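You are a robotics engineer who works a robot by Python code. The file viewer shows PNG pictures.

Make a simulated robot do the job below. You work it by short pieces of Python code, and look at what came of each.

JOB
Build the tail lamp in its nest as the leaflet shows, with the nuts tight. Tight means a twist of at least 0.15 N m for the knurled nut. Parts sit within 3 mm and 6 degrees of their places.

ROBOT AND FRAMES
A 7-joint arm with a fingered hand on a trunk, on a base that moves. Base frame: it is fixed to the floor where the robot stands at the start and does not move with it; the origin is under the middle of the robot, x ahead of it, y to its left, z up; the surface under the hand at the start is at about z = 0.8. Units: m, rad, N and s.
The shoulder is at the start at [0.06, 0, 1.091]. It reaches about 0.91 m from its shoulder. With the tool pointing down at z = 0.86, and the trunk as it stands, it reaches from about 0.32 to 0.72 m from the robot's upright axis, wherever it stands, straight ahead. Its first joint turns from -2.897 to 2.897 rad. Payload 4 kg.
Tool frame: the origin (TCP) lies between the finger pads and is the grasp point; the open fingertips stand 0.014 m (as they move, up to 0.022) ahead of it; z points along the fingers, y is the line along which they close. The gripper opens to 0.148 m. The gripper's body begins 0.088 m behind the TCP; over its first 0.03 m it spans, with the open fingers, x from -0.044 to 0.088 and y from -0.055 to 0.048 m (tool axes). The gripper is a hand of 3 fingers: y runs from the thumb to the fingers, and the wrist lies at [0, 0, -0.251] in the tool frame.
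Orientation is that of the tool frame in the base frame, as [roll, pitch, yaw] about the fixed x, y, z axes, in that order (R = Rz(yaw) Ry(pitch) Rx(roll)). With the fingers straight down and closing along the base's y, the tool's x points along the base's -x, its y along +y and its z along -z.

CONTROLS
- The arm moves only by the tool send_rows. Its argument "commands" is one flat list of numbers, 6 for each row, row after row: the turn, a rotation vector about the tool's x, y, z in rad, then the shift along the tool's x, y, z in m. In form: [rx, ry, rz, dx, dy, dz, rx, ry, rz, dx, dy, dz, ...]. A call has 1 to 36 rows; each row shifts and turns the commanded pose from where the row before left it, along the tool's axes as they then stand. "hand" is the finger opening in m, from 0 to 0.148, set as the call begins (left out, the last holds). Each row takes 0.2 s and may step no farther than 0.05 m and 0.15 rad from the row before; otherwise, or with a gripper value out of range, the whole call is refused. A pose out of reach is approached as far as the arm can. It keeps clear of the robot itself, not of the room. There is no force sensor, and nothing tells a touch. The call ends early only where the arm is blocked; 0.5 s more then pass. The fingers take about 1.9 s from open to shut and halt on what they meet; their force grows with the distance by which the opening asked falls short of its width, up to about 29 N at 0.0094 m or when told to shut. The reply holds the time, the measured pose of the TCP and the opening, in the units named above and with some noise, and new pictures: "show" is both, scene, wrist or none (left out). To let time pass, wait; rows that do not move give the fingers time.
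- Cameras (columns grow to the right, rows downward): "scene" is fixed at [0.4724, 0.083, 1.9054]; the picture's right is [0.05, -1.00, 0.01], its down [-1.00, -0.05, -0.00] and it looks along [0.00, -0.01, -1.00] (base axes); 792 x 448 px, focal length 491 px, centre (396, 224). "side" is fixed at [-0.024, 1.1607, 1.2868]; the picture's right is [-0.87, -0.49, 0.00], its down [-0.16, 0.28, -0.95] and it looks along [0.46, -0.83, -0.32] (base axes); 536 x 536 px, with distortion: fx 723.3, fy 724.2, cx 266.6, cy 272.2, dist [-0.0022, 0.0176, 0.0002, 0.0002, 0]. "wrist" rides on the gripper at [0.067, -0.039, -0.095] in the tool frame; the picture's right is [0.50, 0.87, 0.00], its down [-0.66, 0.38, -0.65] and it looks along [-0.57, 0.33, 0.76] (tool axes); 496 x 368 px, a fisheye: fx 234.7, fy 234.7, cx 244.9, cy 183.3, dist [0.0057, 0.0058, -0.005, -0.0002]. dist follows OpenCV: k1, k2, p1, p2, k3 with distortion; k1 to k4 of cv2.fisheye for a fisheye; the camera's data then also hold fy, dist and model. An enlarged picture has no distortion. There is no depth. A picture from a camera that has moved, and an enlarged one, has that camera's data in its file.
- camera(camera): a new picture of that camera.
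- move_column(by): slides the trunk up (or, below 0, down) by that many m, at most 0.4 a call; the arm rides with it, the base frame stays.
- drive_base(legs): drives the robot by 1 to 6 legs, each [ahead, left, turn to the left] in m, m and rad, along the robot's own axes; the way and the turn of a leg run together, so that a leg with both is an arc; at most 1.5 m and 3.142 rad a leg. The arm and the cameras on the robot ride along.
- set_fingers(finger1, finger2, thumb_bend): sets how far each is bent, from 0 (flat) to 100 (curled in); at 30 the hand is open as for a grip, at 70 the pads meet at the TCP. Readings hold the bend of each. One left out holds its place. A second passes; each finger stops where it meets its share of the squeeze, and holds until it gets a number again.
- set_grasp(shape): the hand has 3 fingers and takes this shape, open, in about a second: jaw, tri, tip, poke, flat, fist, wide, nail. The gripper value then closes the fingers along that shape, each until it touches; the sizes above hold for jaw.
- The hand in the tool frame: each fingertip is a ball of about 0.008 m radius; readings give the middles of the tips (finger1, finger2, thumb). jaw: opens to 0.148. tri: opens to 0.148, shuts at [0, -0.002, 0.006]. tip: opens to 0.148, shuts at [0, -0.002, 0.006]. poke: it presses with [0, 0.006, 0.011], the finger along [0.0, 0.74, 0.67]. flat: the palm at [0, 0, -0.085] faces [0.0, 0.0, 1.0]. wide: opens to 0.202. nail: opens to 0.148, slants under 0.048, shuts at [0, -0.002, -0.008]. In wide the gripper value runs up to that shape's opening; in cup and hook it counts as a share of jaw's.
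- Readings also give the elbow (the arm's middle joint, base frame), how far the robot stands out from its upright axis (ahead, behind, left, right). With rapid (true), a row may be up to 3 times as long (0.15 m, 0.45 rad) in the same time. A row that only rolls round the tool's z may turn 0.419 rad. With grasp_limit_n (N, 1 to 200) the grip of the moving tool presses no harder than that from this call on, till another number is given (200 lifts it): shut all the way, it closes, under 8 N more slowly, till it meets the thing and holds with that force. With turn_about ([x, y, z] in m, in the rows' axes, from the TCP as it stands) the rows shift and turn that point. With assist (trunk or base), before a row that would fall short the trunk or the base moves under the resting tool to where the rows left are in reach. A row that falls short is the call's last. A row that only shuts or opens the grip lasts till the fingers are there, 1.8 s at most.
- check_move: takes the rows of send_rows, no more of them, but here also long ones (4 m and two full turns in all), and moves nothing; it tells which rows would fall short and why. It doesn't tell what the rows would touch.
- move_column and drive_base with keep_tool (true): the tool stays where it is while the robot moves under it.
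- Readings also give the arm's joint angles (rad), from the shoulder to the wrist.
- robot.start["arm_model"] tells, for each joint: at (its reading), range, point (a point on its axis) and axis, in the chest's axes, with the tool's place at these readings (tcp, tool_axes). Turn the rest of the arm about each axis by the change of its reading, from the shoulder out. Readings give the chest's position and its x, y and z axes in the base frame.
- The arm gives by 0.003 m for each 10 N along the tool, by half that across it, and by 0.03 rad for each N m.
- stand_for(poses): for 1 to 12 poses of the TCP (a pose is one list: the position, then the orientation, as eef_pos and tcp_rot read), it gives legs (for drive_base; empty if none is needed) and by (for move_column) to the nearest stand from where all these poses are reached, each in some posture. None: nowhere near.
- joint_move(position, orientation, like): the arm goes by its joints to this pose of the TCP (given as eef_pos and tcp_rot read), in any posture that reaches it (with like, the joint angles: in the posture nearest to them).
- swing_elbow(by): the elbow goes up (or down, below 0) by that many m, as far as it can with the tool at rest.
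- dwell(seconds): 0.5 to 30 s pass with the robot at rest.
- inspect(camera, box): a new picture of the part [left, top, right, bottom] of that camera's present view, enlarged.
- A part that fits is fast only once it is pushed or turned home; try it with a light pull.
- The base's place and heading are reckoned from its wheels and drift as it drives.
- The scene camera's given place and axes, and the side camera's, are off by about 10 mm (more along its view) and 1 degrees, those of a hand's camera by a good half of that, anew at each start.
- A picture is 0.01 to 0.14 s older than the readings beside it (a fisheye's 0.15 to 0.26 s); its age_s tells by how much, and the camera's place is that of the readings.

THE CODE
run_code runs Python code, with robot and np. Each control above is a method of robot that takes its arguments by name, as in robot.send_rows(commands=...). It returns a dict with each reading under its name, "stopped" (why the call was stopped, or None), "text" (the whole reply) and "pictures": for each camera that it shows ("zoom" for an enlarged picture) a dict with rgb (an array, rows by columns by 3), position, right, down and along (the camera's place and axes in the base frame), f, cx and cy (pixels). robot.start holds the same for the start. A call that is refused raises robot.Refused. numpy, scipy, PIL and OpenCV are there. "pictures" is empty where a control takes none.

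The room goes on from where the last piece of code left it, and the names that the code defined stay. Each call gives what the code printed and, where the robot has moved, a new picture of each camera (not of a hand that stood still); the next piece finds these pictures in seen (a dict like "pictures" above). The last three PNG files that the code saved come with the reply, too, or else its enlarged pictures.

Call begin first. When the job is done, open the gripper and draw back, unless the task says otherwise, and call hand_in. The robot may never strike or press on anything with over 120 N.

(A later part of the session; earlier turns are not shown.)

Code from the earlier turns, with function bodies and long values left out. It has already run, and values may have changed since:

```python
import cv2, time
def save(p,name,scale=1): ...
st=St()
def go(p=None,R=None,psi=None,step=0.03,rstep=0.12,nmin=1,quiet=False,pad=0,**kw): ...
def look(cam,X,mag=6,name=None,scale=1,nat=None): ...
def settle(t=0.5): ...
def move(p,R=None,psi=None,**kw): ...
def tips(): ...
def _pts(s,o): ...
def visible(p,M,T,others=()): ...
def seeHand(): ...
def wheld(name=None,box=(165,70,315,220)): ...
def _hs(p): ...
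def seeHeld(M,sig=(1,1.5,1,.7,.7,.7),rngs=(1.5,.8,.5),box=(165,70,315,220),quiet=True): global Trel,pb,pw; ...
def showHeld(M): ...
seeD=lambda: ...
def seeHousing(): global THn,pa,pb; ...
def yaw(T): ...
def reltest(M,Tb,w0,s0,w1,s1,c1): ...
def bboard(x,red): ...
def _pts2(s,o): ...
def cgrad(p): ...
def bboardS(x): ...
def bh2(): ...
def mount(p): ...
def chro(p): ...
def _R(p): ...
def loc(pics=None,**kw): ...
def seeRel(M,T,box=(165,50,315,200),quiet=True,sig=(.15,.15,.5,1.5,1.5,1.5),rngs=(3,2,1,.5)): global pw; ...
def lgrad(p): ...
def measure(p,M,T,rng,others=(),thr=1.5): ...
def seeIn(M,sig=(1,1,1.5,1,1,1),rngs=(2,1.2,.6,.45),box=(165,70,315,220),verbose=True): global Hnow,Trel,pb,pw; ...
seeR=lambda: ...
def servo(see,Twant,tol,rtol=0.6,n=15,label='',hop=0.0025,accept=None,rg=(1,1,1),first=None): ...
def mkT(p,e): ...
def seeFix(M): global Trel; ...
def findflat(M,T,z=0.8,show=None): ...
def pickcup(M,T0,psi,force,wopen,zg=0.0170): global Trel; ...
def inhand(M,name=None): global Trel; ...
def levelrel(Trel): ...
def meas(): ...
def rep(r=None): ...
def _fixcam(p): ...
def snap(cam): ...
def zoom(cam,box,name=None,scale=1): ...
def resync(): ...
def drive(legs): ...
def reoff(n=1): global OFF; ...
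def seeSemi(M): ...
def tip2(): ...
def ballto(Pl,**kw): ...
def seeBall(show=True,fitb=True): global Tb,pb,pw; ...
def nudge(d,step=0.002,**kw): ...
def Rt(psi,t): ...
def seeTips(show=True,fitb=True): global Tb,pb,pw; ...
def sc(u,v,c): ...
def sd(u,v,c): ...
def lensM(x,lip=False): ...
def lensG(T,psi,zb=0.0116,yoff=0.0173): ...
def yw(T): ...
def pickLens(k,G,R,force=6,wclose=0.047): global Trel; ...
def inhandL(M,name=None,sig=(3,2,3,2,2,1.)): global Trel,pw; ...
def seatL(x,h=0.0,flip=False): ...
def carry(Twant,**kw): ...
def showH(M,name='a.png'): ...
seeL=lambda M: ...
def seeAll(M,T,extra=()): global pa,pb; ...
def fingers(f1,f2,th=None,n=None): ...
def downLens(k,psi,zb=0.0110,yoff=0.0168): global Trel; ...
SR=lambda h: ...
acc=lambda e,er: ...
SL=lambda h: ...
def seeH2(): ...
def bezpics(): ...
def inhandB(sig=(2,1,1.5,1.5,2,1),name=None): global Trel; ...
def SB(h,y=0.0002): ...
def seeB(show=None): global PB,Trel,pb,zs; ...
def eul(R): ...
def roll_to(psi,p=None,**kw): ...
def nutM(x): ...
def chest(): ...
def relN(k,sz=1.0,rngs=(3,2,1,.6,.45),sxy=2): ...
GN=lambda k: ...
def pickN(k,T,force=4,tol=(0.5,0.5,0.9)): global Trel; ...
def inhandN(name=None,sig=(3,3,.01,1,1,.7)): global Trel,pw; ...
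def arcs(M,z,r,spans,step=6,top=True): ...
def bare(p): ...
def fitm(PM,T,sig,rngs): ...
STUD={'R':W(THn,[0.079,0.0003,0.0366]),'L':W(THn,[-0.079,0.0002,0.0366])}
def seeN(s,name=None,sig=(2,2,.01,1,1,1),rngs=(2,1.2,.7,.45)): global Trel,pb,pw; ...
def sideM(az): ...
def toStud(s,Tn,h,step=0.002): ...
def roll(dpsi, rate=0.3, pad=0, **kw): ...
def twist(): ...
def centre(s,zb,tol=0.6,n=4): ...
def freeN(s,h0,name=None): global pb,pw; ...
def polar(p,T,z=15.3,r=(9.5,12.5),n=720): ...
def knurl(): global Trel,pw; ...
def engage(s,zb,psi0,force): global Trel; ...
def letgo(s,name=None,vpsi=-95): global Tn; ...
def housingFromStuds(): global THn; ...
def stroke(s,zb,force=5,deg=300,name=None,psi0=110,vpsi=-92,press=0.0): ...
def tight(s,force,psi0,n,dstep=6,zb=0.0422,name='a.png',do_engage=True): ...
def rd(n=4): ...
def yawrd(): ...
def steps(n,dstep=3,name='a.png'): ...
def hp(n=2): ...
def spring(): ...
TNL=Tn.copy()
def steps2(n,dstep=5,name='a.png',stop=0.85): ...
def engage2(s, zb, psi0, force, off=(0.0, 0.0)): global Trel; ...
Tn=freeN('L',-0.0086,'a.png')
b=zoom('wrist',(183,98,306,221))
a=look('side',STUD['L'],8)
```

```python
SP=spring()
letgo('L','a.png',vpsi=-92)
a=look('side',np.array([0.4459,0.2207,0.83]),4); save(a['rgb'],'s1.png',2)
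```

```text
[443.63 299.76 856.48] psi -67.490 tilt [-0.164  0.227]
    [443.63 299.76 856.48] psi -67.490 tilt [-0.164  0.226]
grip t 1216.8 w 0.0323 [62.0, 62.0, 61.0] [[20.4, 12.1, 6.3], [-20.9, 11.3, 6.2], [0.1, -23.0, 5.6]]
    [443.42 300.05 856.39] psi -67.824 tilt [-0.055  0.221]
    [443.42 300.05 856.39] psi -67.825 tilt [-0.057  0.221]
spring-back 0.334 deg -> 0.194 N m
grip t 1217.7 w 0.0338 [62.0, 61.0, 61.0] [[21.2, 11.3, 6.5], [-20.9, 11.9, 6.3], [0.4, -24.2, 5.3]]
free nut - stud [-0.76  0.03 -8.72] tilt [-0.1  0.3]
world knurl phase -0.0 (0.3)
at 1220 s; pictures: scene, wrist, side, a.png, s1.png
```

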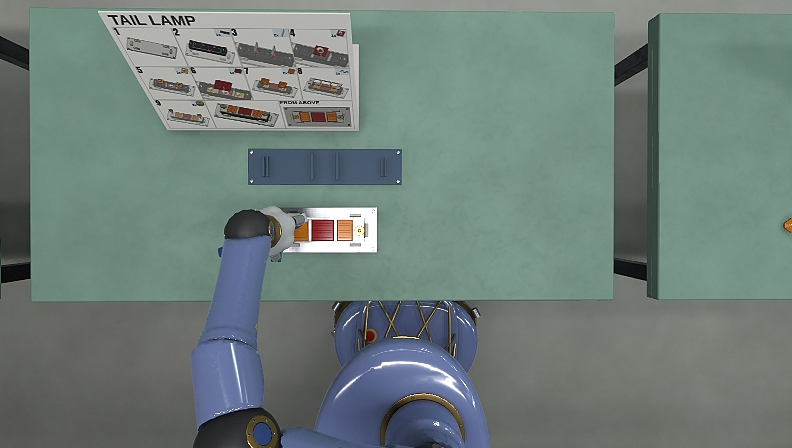

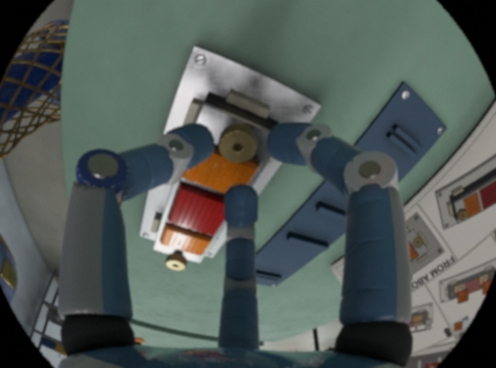

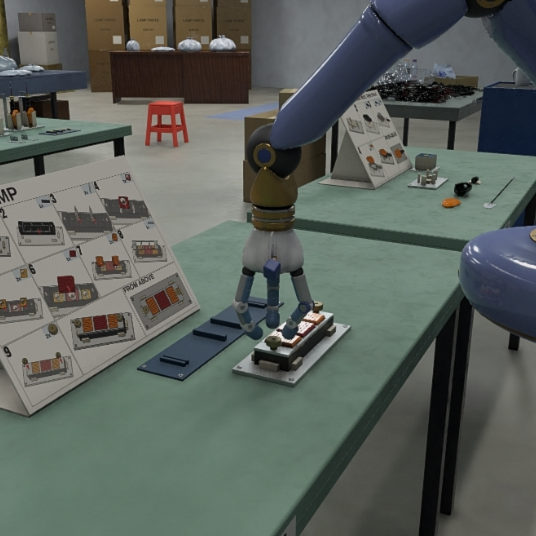

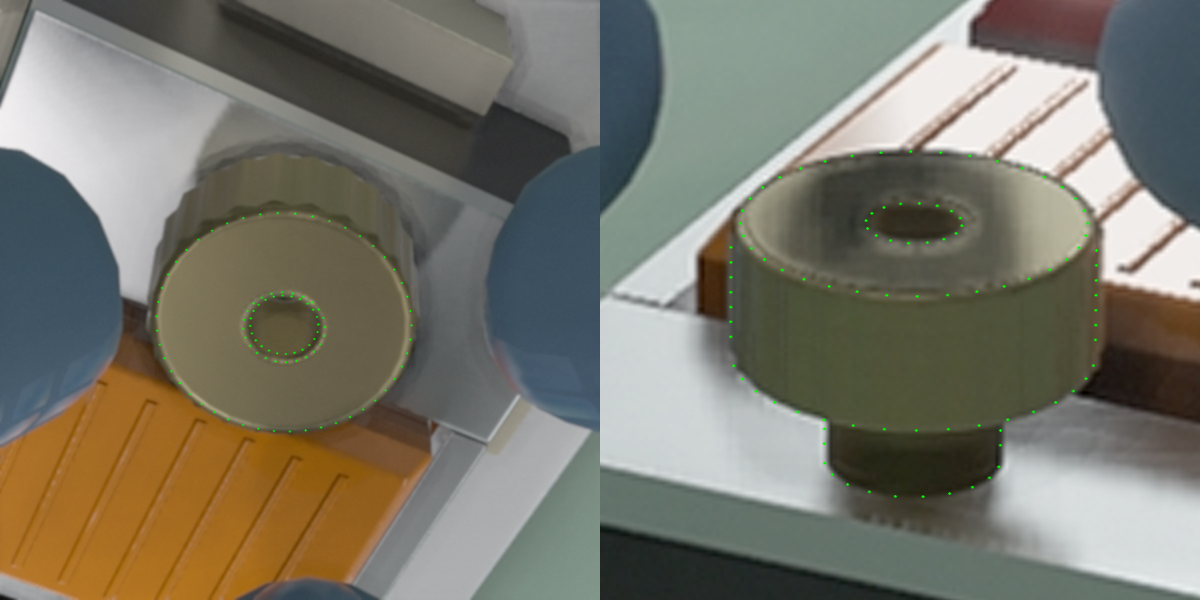

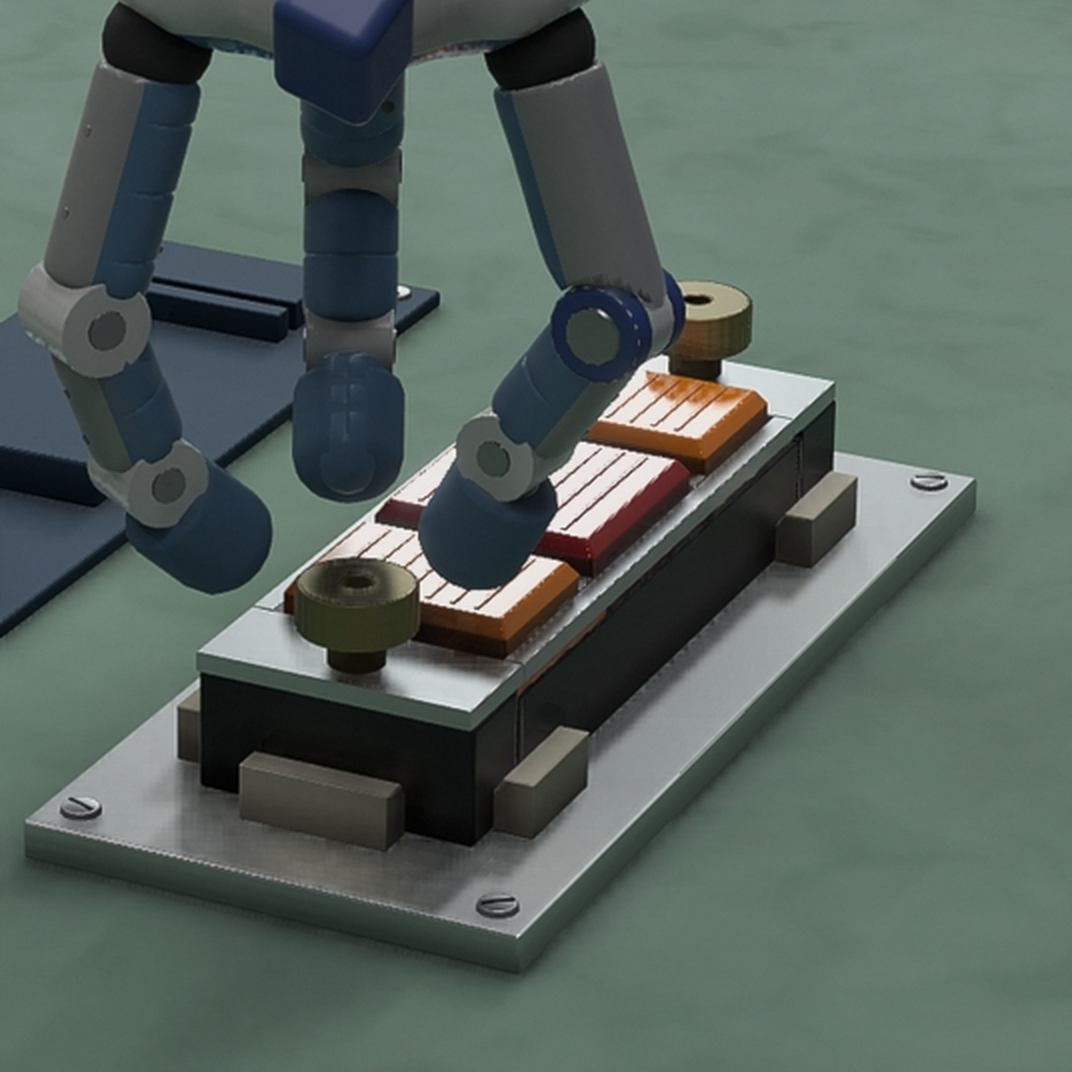

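```python
engage2('L',0.0425,-40,29,off=(0.7,0.5))
steps2(8,dstep=4,stop=0.8)
b=zoom('wrist',(183,98,306,221)); a=look('side',STUD['L'],8); save(np.hstack([cv2.resize(a['rgb'],(800,800)),cv2.resize(b['rgb'],(800,800))]),'s1.png')
```

```text
0 e mm [-0.28  0.51  0.08] deg [ 0.18  0.19 -0.07] 
 1 e mm [0.04 0.03 0.01] deg [ 0.17  0.2  -0.13] OK
before [ 0.6  0.5 20.7]
grip t 1226.3 w 0.0183 [66.0, 68.0, 65.0] [[14.5, 8.0, 4.7], [-11.1, 6.7, 4.4], [0.3, -13.2, 4.0]]
twist -0.4 r 14.3 c [1.2 0.5 4.4] knurl 7.3 (0.8) c [-0.2  1.8 20.6]
   -40.0 lag 0.13 [-0.  -0.6 -1.9] knurl -5.5 (1.2) c [-0.2  1.9 20.6] 0.0183
   -44.0 lag 0.08 [ 0.  -0.9 -1.7] knurl 6.2 (0.7) c [ 0.1  1.6 20.5] 0.0183
   -48.0 lag 0.18 [-0.2 -1.1 -1.8] knurl 3.7 (0.7) c [ 0.4  2.1 20.4] 0.0188
   -52.0 lag 0.31 [-0.8 -0.4 -1.9] knurl -7.1 (0.9) c [-0.5  2.2 20.4] 0.0182
   -56.0 lag 0.19 [-0.6  0.5 -1.1] knurl 0.1 (1.2) c [-2.   2.1 20.3] 0.0181
   -60.0 lag 0.65 [-0.9  0.7 -1.6] knurl -0.1 (1.5) c [-2.4  2.1 20.1] 0.0188
   -64.0 lag 0.51 [-0.9  0.9 -1.4] knurl -1.6 (1.0) c [-2.9  2.2 20. ] 0.0184
   -68.0 lag 0.57 [-0.9  1.1 -1.8] knurl -1.7 (1.1) c [-2.9  2.1 19.9] 0.0185
   -72.0 lag 0.71 [-0.7  1.1 -0.9] knurl -2.4 (1.3) c [-2.7  2.1 19.9] 0.0175
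at 1238 s; pictures: scene, wrist, side, a.png, s1.png
```

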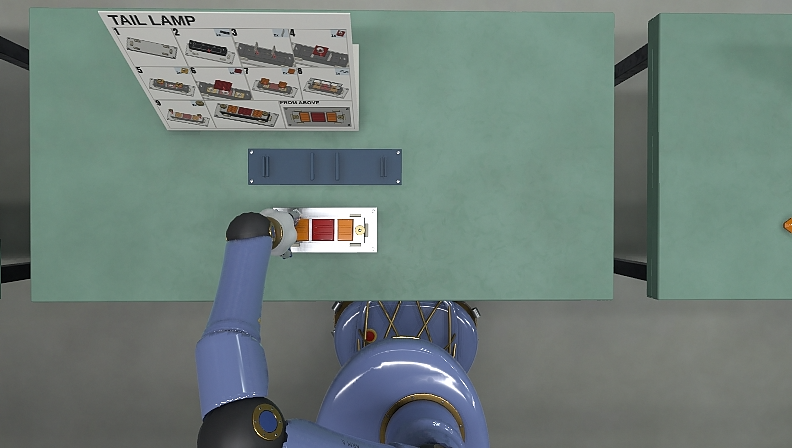

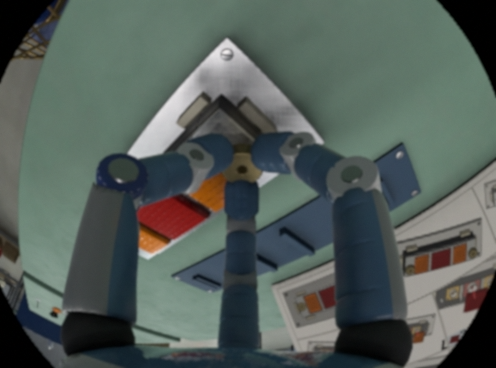

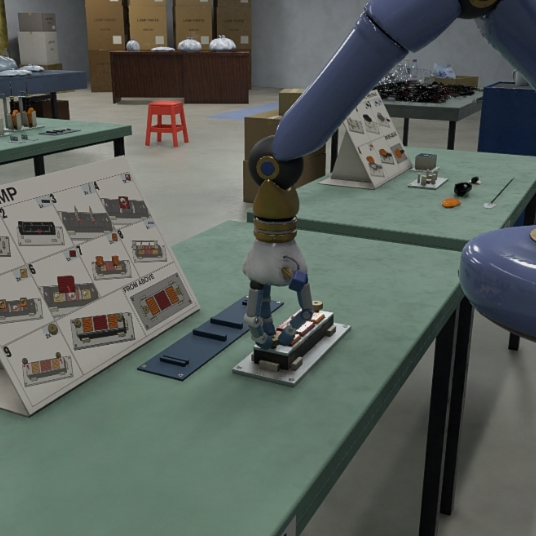

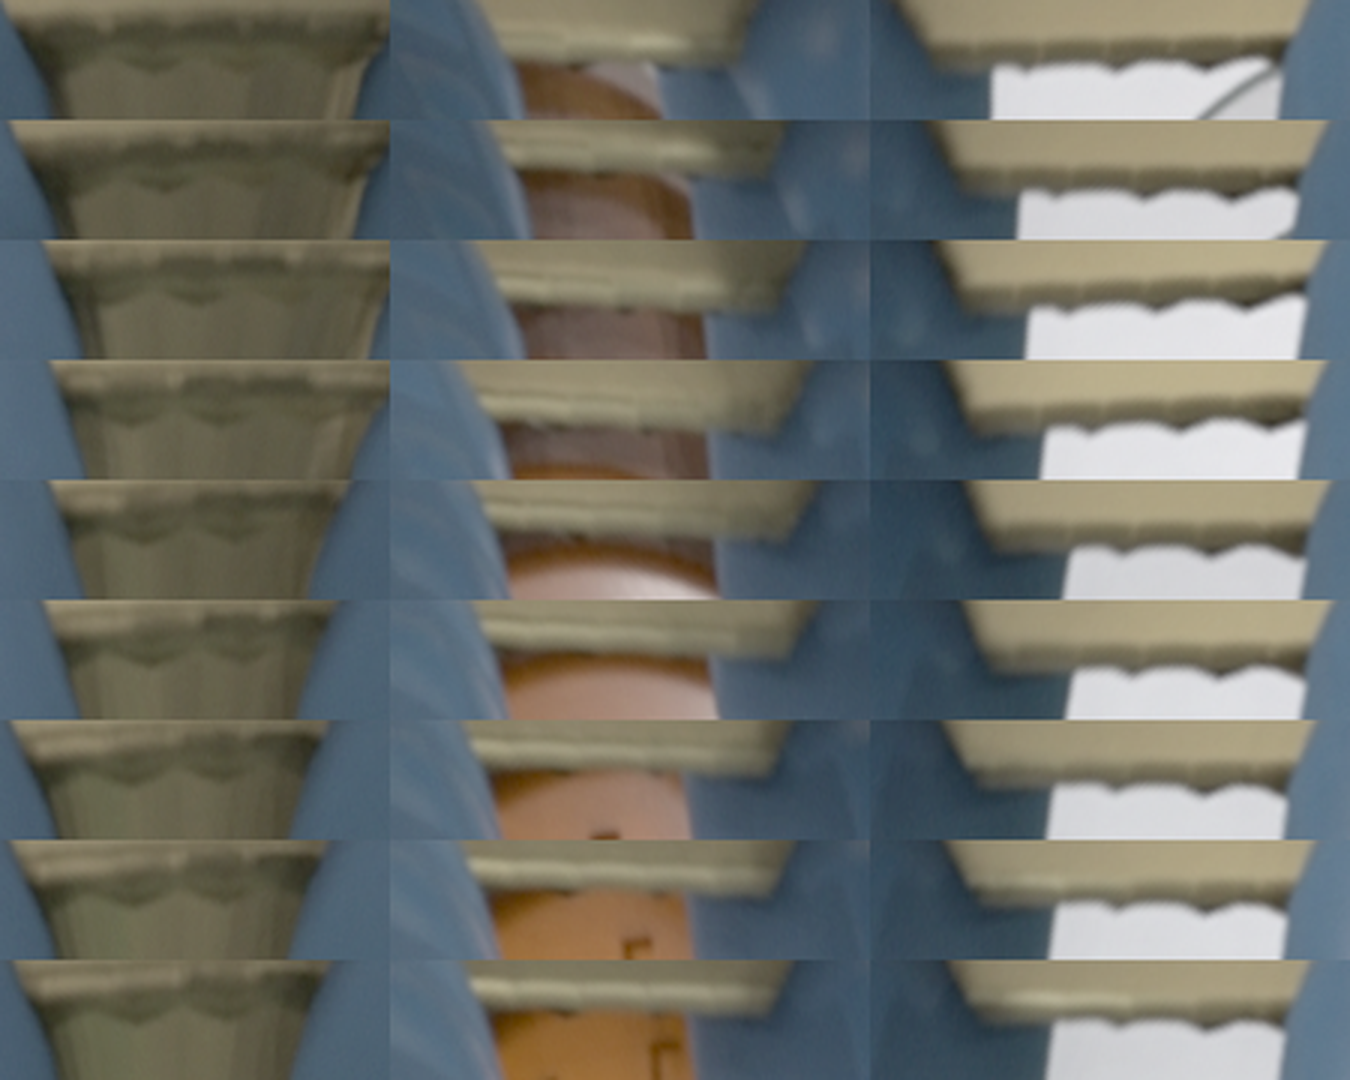

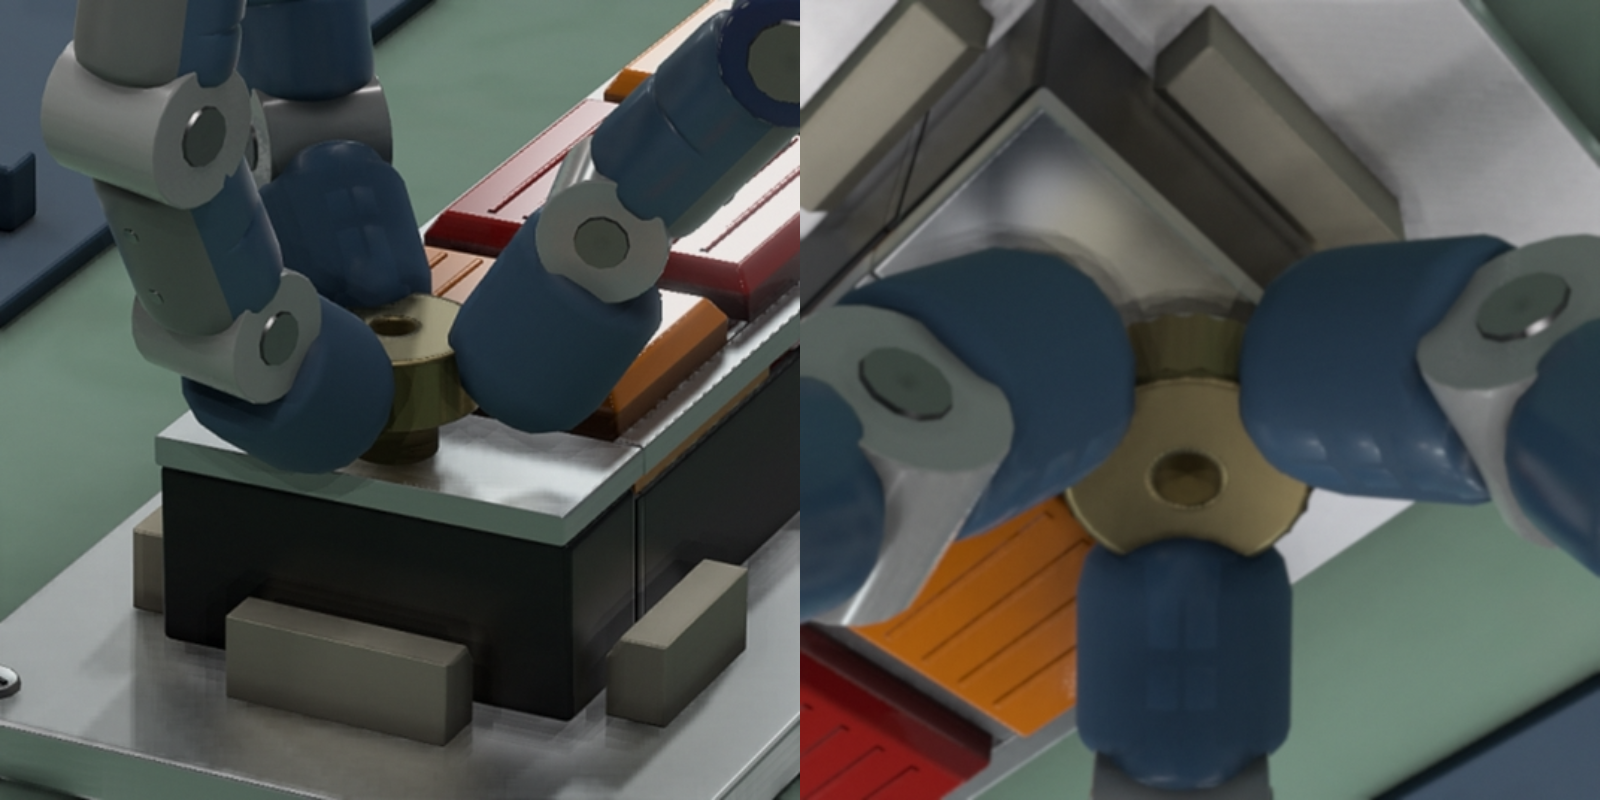

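```python
SP=spring()
letgo('L','a.png',vpsi=-92)
a=look('side',np.array([0.4459,0.2207,0.83]),4); save(a['rgb'],'s1.png',2)
```

```text
[441.06 300.14 856.  ] psi -71.290 tilt [ 0.31 -0.17]
    [441.06 300.14 856.  ] psi -71.290 tilt [ 0.31 -0.17]
grip t 1238.9 w 0.031 [62.0, 62.0, 62.0] [[19.2, 11.8, 4.5], [-18.5, 11.3, 6.1], [0.0, -21.4, 4.6]]
    [441.48 299.22 856.6 ] psi -71.712 tilt [ 0.289 -0.114]
    [441.48 299.22 856.62] psi -71.711 tilt [ 0.283 -0.114]
spring-back 0.422 deg -> 0.245 N m
grip t 1239.9 w 0.0339 [61.0, 61.0, 61.0] [[20.5, 12.8, 6.4], [-20.8, 11.9, 6.0], [0.9, -23.9, 5.2]]
free nut - stud [ 0.9  -0.81 -8.57] tilt [0.  0.2]
world knurl phase -2.0 (0.4)
at 1242 s; pictures: scene, wrist, side, a.png, s1.png
```

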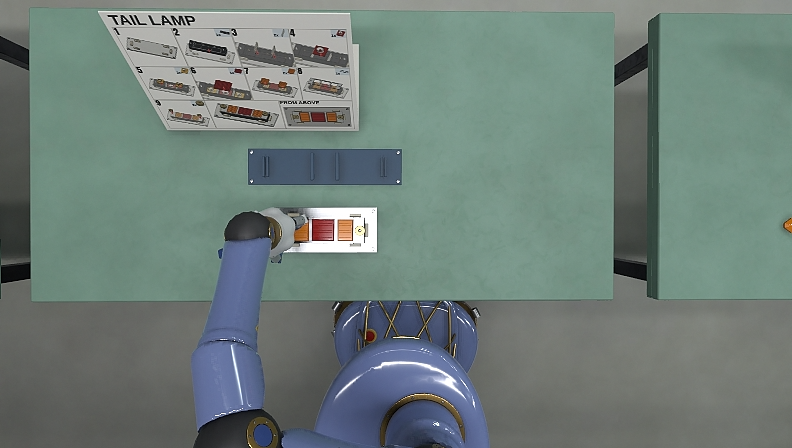

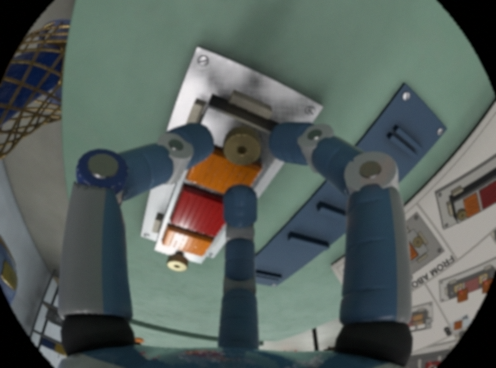

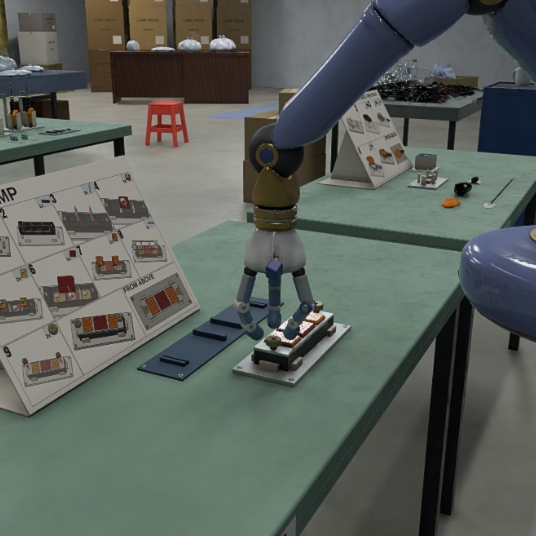

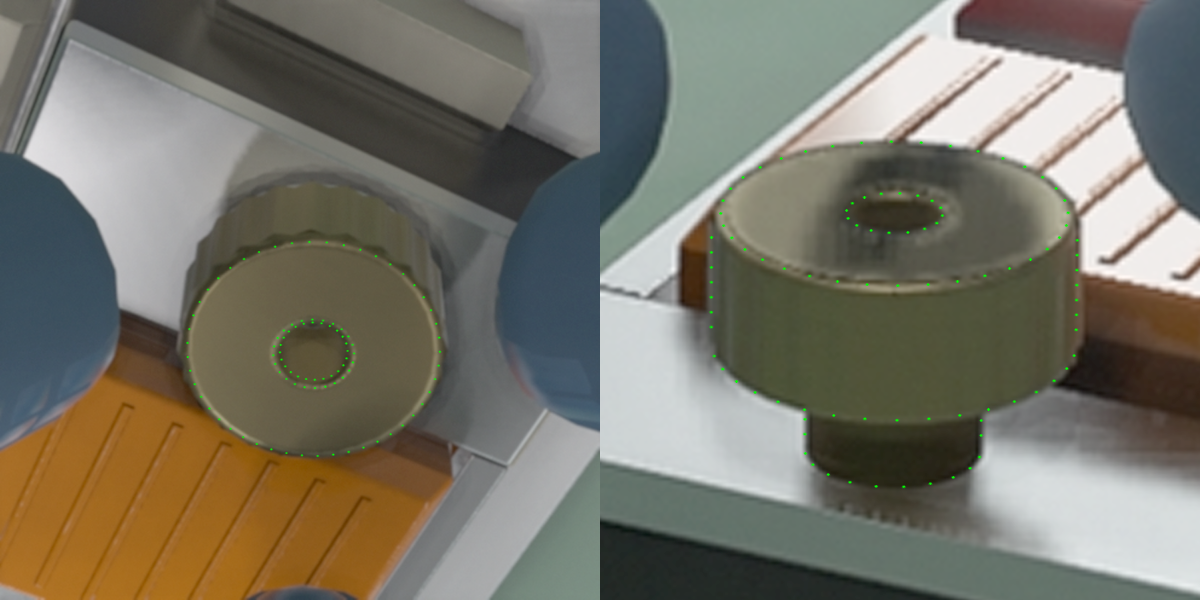

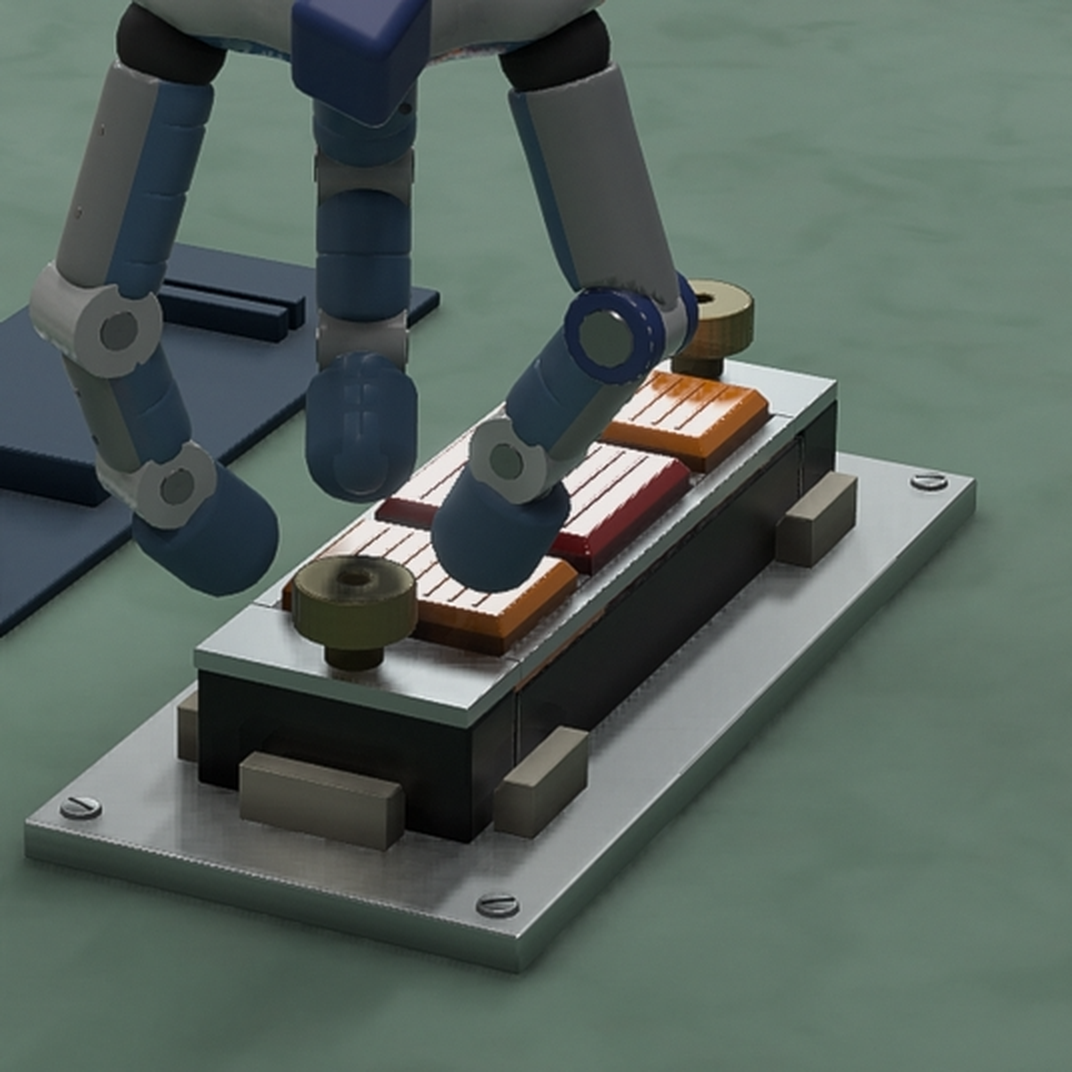

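```python
engage2('L',0.0430,-38,29,off=(0.9,0.0))
go(st.p-[0,0,0.002],step=0.001,quiet=True); settle(0.5)
steps2(8,dstep=4,stop=1.05)
b=zoom('wrist',(183,98,306,221)); a=look('side',STUD['L'],8); save(np.hstack([cv2.resize(a['rgb'],(800,800)),cv2.resize(b['rgb'],(800,800))]),'s1.png')
```

```text
0 e mm [0.65 0.13 0.75] deg [ 0.11 -0.04 -0.02] 
 1 e mm [ 0.04 -0.28  0.24] deg [ 0.11 -0.05 -0.02] OK
before [ 0.9  0.3 20.8]
grip t 1248.3 w 0.0173 [66.0, 67.0, 65.0] [[12.9, 9.2, 6.3], [-12.8, 7.6, 4.2], [0.7, -14.9, 4.9]]
twist 0.1 r 15.1 c [-0.  -0.2  5.1] knurl 7.4 (3.5) c [ 0.  -0.  20.7]
   -38.0 lag 0.04 [-0.8  0.6 -0.3] knurl -0.8 (0.2) c [-0.3  0.  20.8] 0.018
   -42.0 lag 0.21 [-0.4  0.5 -0.2] knurl -3.1 (1.4) c [ 0.1 -0.1 20.8] 0.0182
   -46.0 lag 0.26 [ 0.1  0.8 -0. ] knurl 6.3 (0.6) c [ 0.2 -1.1 20.8] 0.0185
   -50.0 lag 0.44 [-4.7  4.8  1.8] knurl -5.5 (0.5) c [ 0.3 -0.7 20.8] 0.0159
   -54.0 lag 0.19 [-3.5  0.9  2.9] knurl -5.8 (1.6) c [-0.5 -0.  20.8] 0.007
   -58.0 lag 0.13 [-4.5  0.8  3.5] knurl -4.6 (0.9) c [-0.8  1.6 20.8] 0.0001
   -62.0 lag 0.19 [-4.6  0.8  3.2] knurl 4.8 (2.5) c [-1.7  1.8 20.7] 0.0001
   -66.0 lag 0.10 [-4.4  1.4  3.3] knurl 2.2 (1.6) c [-1.9  2.  20.7] 0.0001
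   -70.0 lag 0.02 [-4.3  1.3  3.2] knurl -1.6 (2.1) c [-1.3  2.7 20.7] 0.0001
at 1262 s; pictures: scene, wrist, side, a.png, s1.png
```

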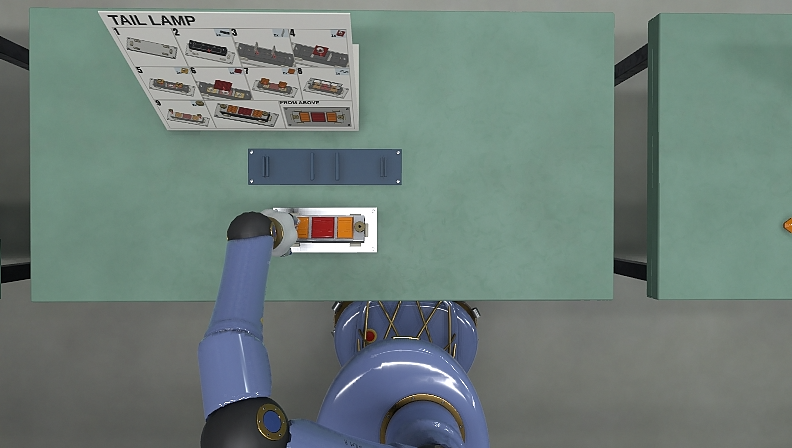

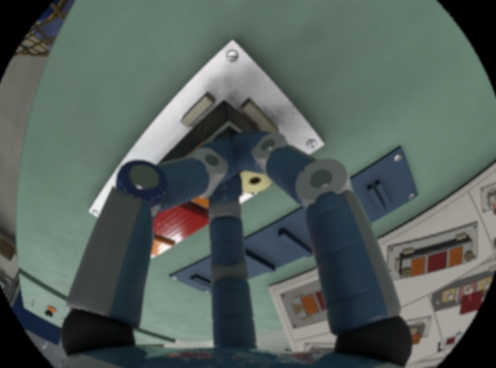

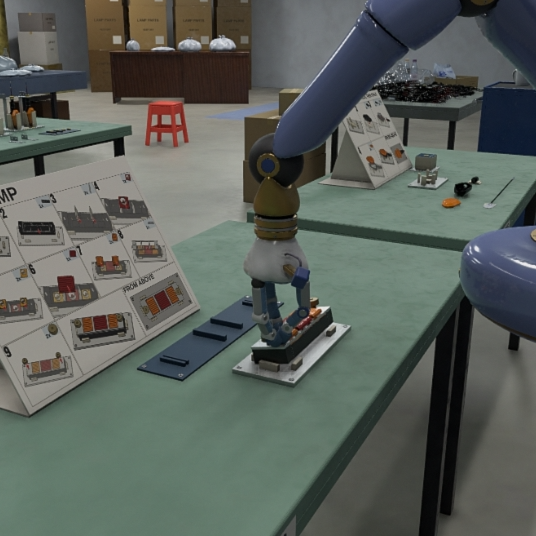

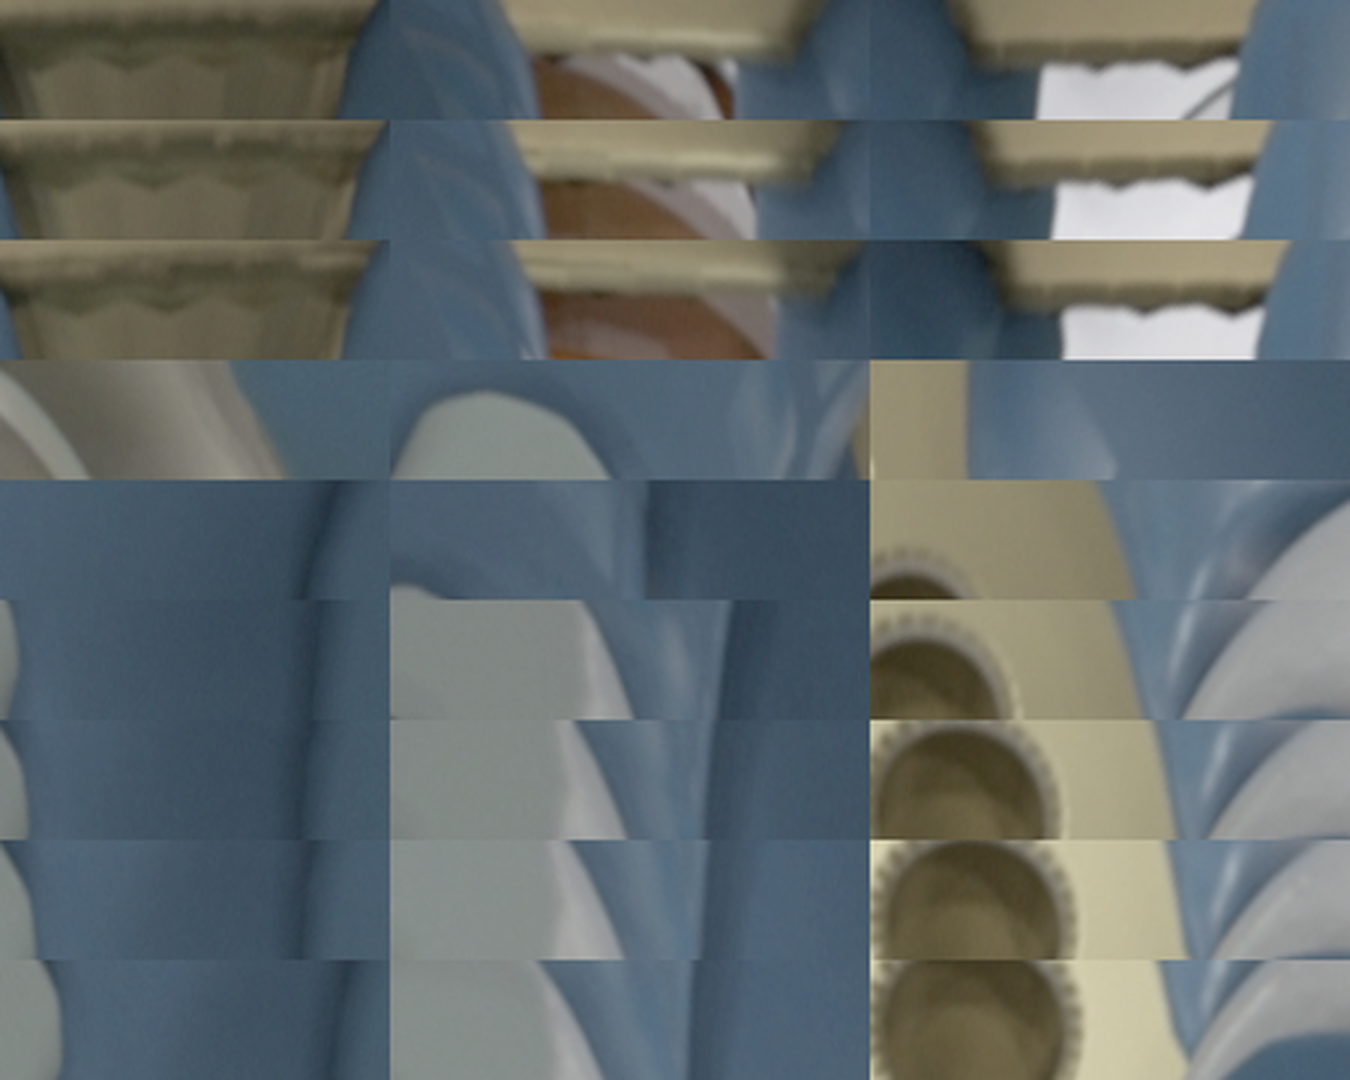

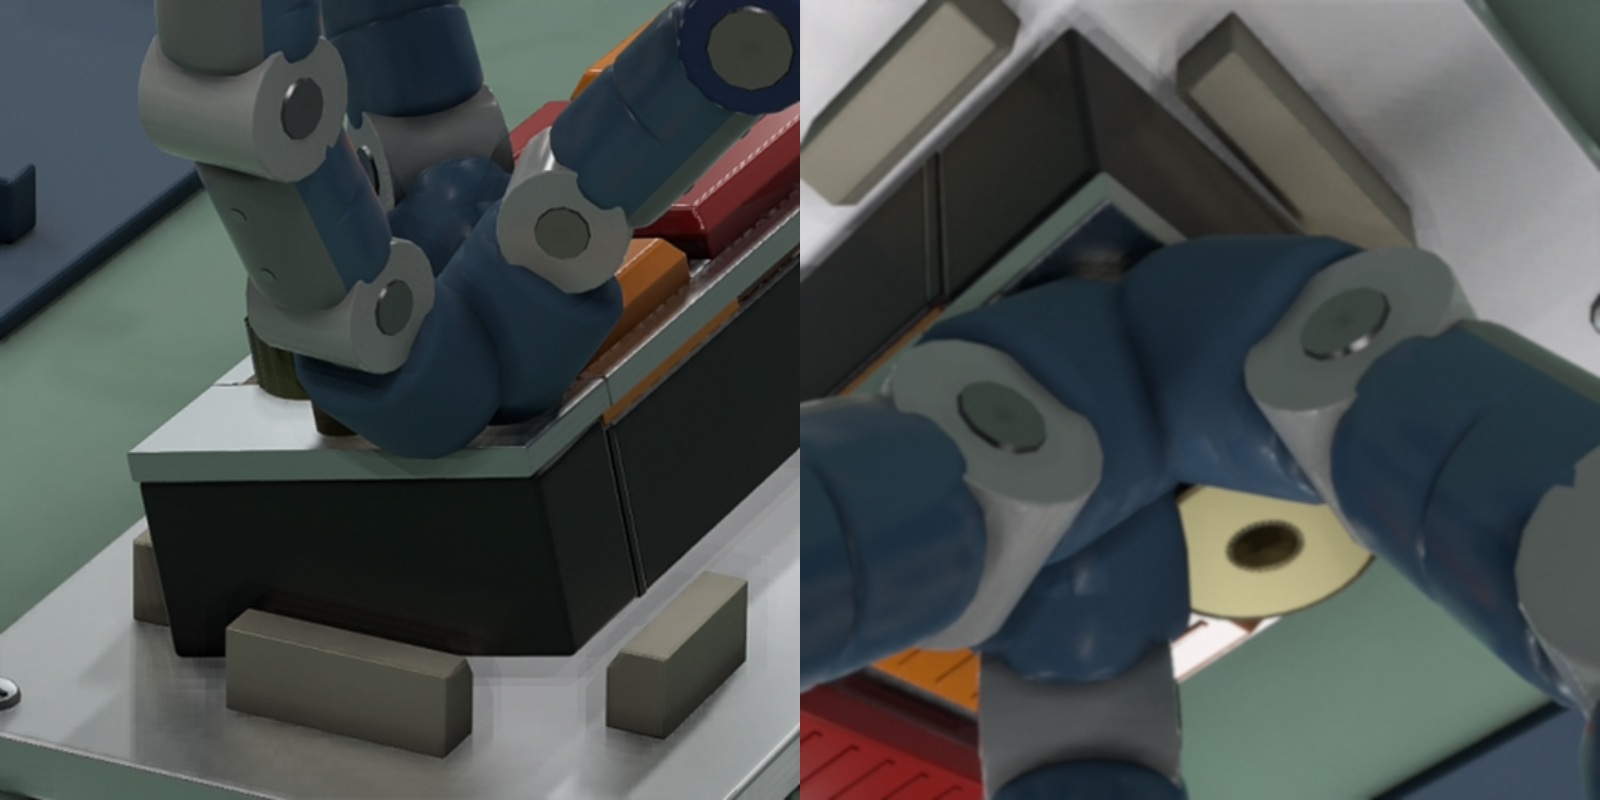

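```python
a=look('side',np.array([0.4459,0.2207,0.83]),4); save(a['rgb'],'s1.png',2)
b=look('scene',np.array([0.4459,0.2207,0.83]),6); save(b['rgb'],'s2.png',2)
print(st.p, st.psi, tips()); T=seeHand(); print(T[:3,3])
```

```text
[0.4435 0.2983 0.8558] -70.0 [[5.8, -2.9, 5.4], [-5.9, -7.7, 2.7], [0.1, -6.6, 5.3]]
[0.4392 0.2996 0.859 ]
at 1262 s; pictures: s1.png, s2.png
```

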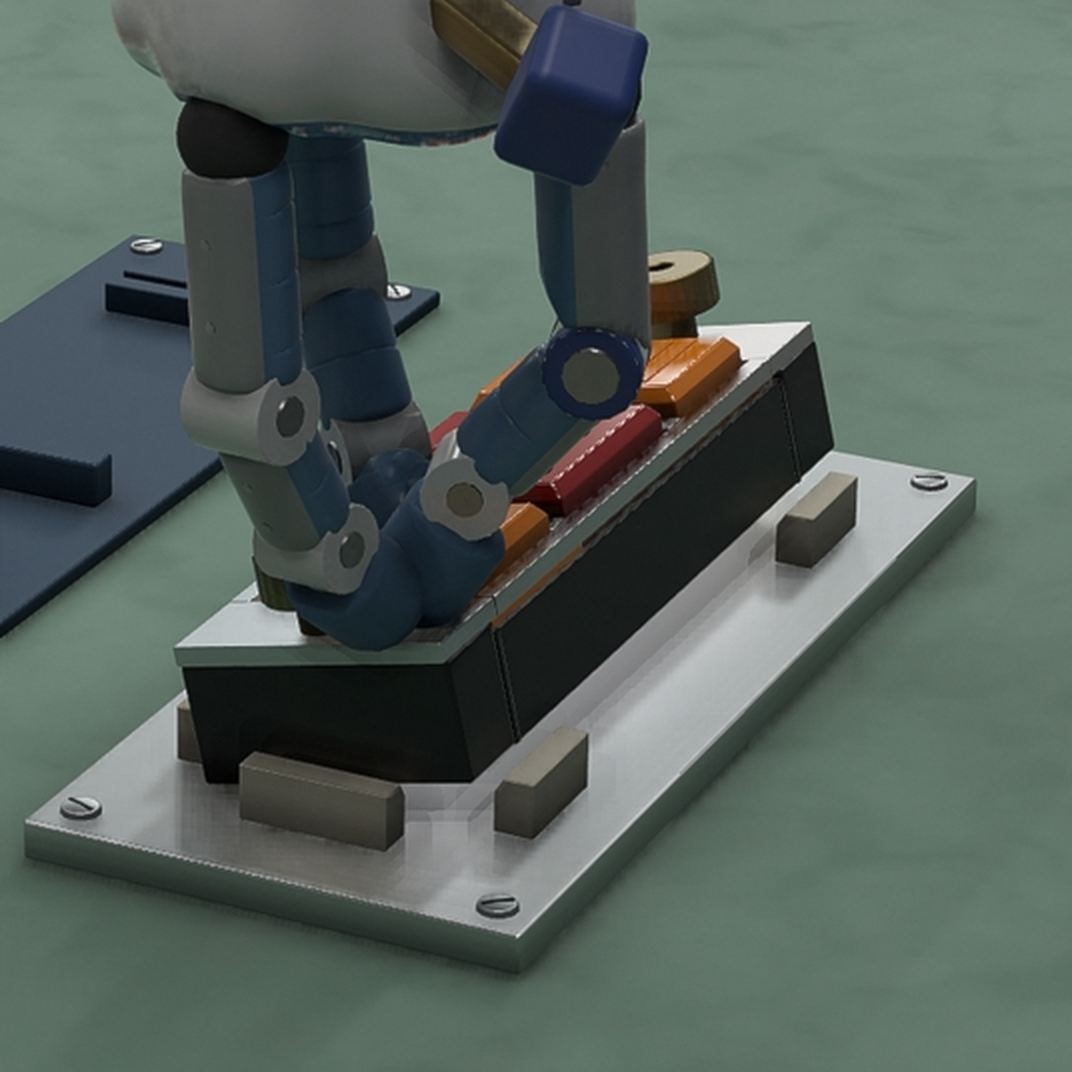

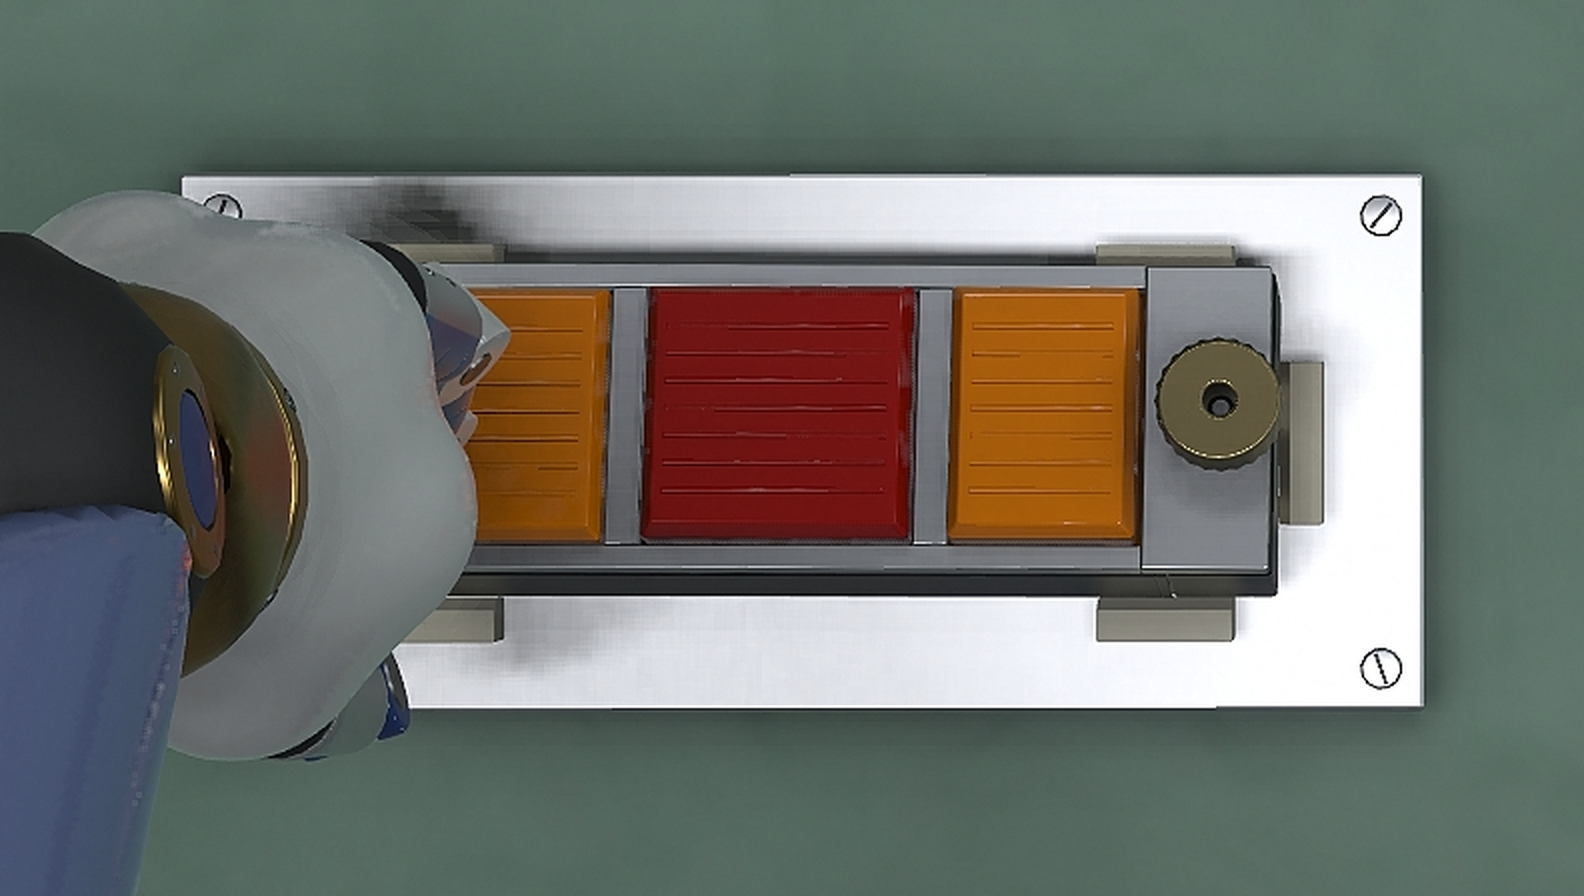

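```python
go(st.p+[-0.008,0.001,0.002],step=0.0007,quiet=True); settle(0.5)
T=seeHand(); print(st.p,((T[:3,3]-st.p)*1000).round(1),tips())
a=look('side',np.array([0.4459,0.2207,0.83]),4); save(a['rgb'],'s1.png',2)
```

```text
[0.4355 0.2993 0.8578] [-2.1  1.3 -0.3] [[3.8, 0.0, 4.9], [-5.9, -7.7, 2.7], [0.1, -6.6, 5.3]]
at 1265 s; pictures: scene, wrist, side, s1.png
```

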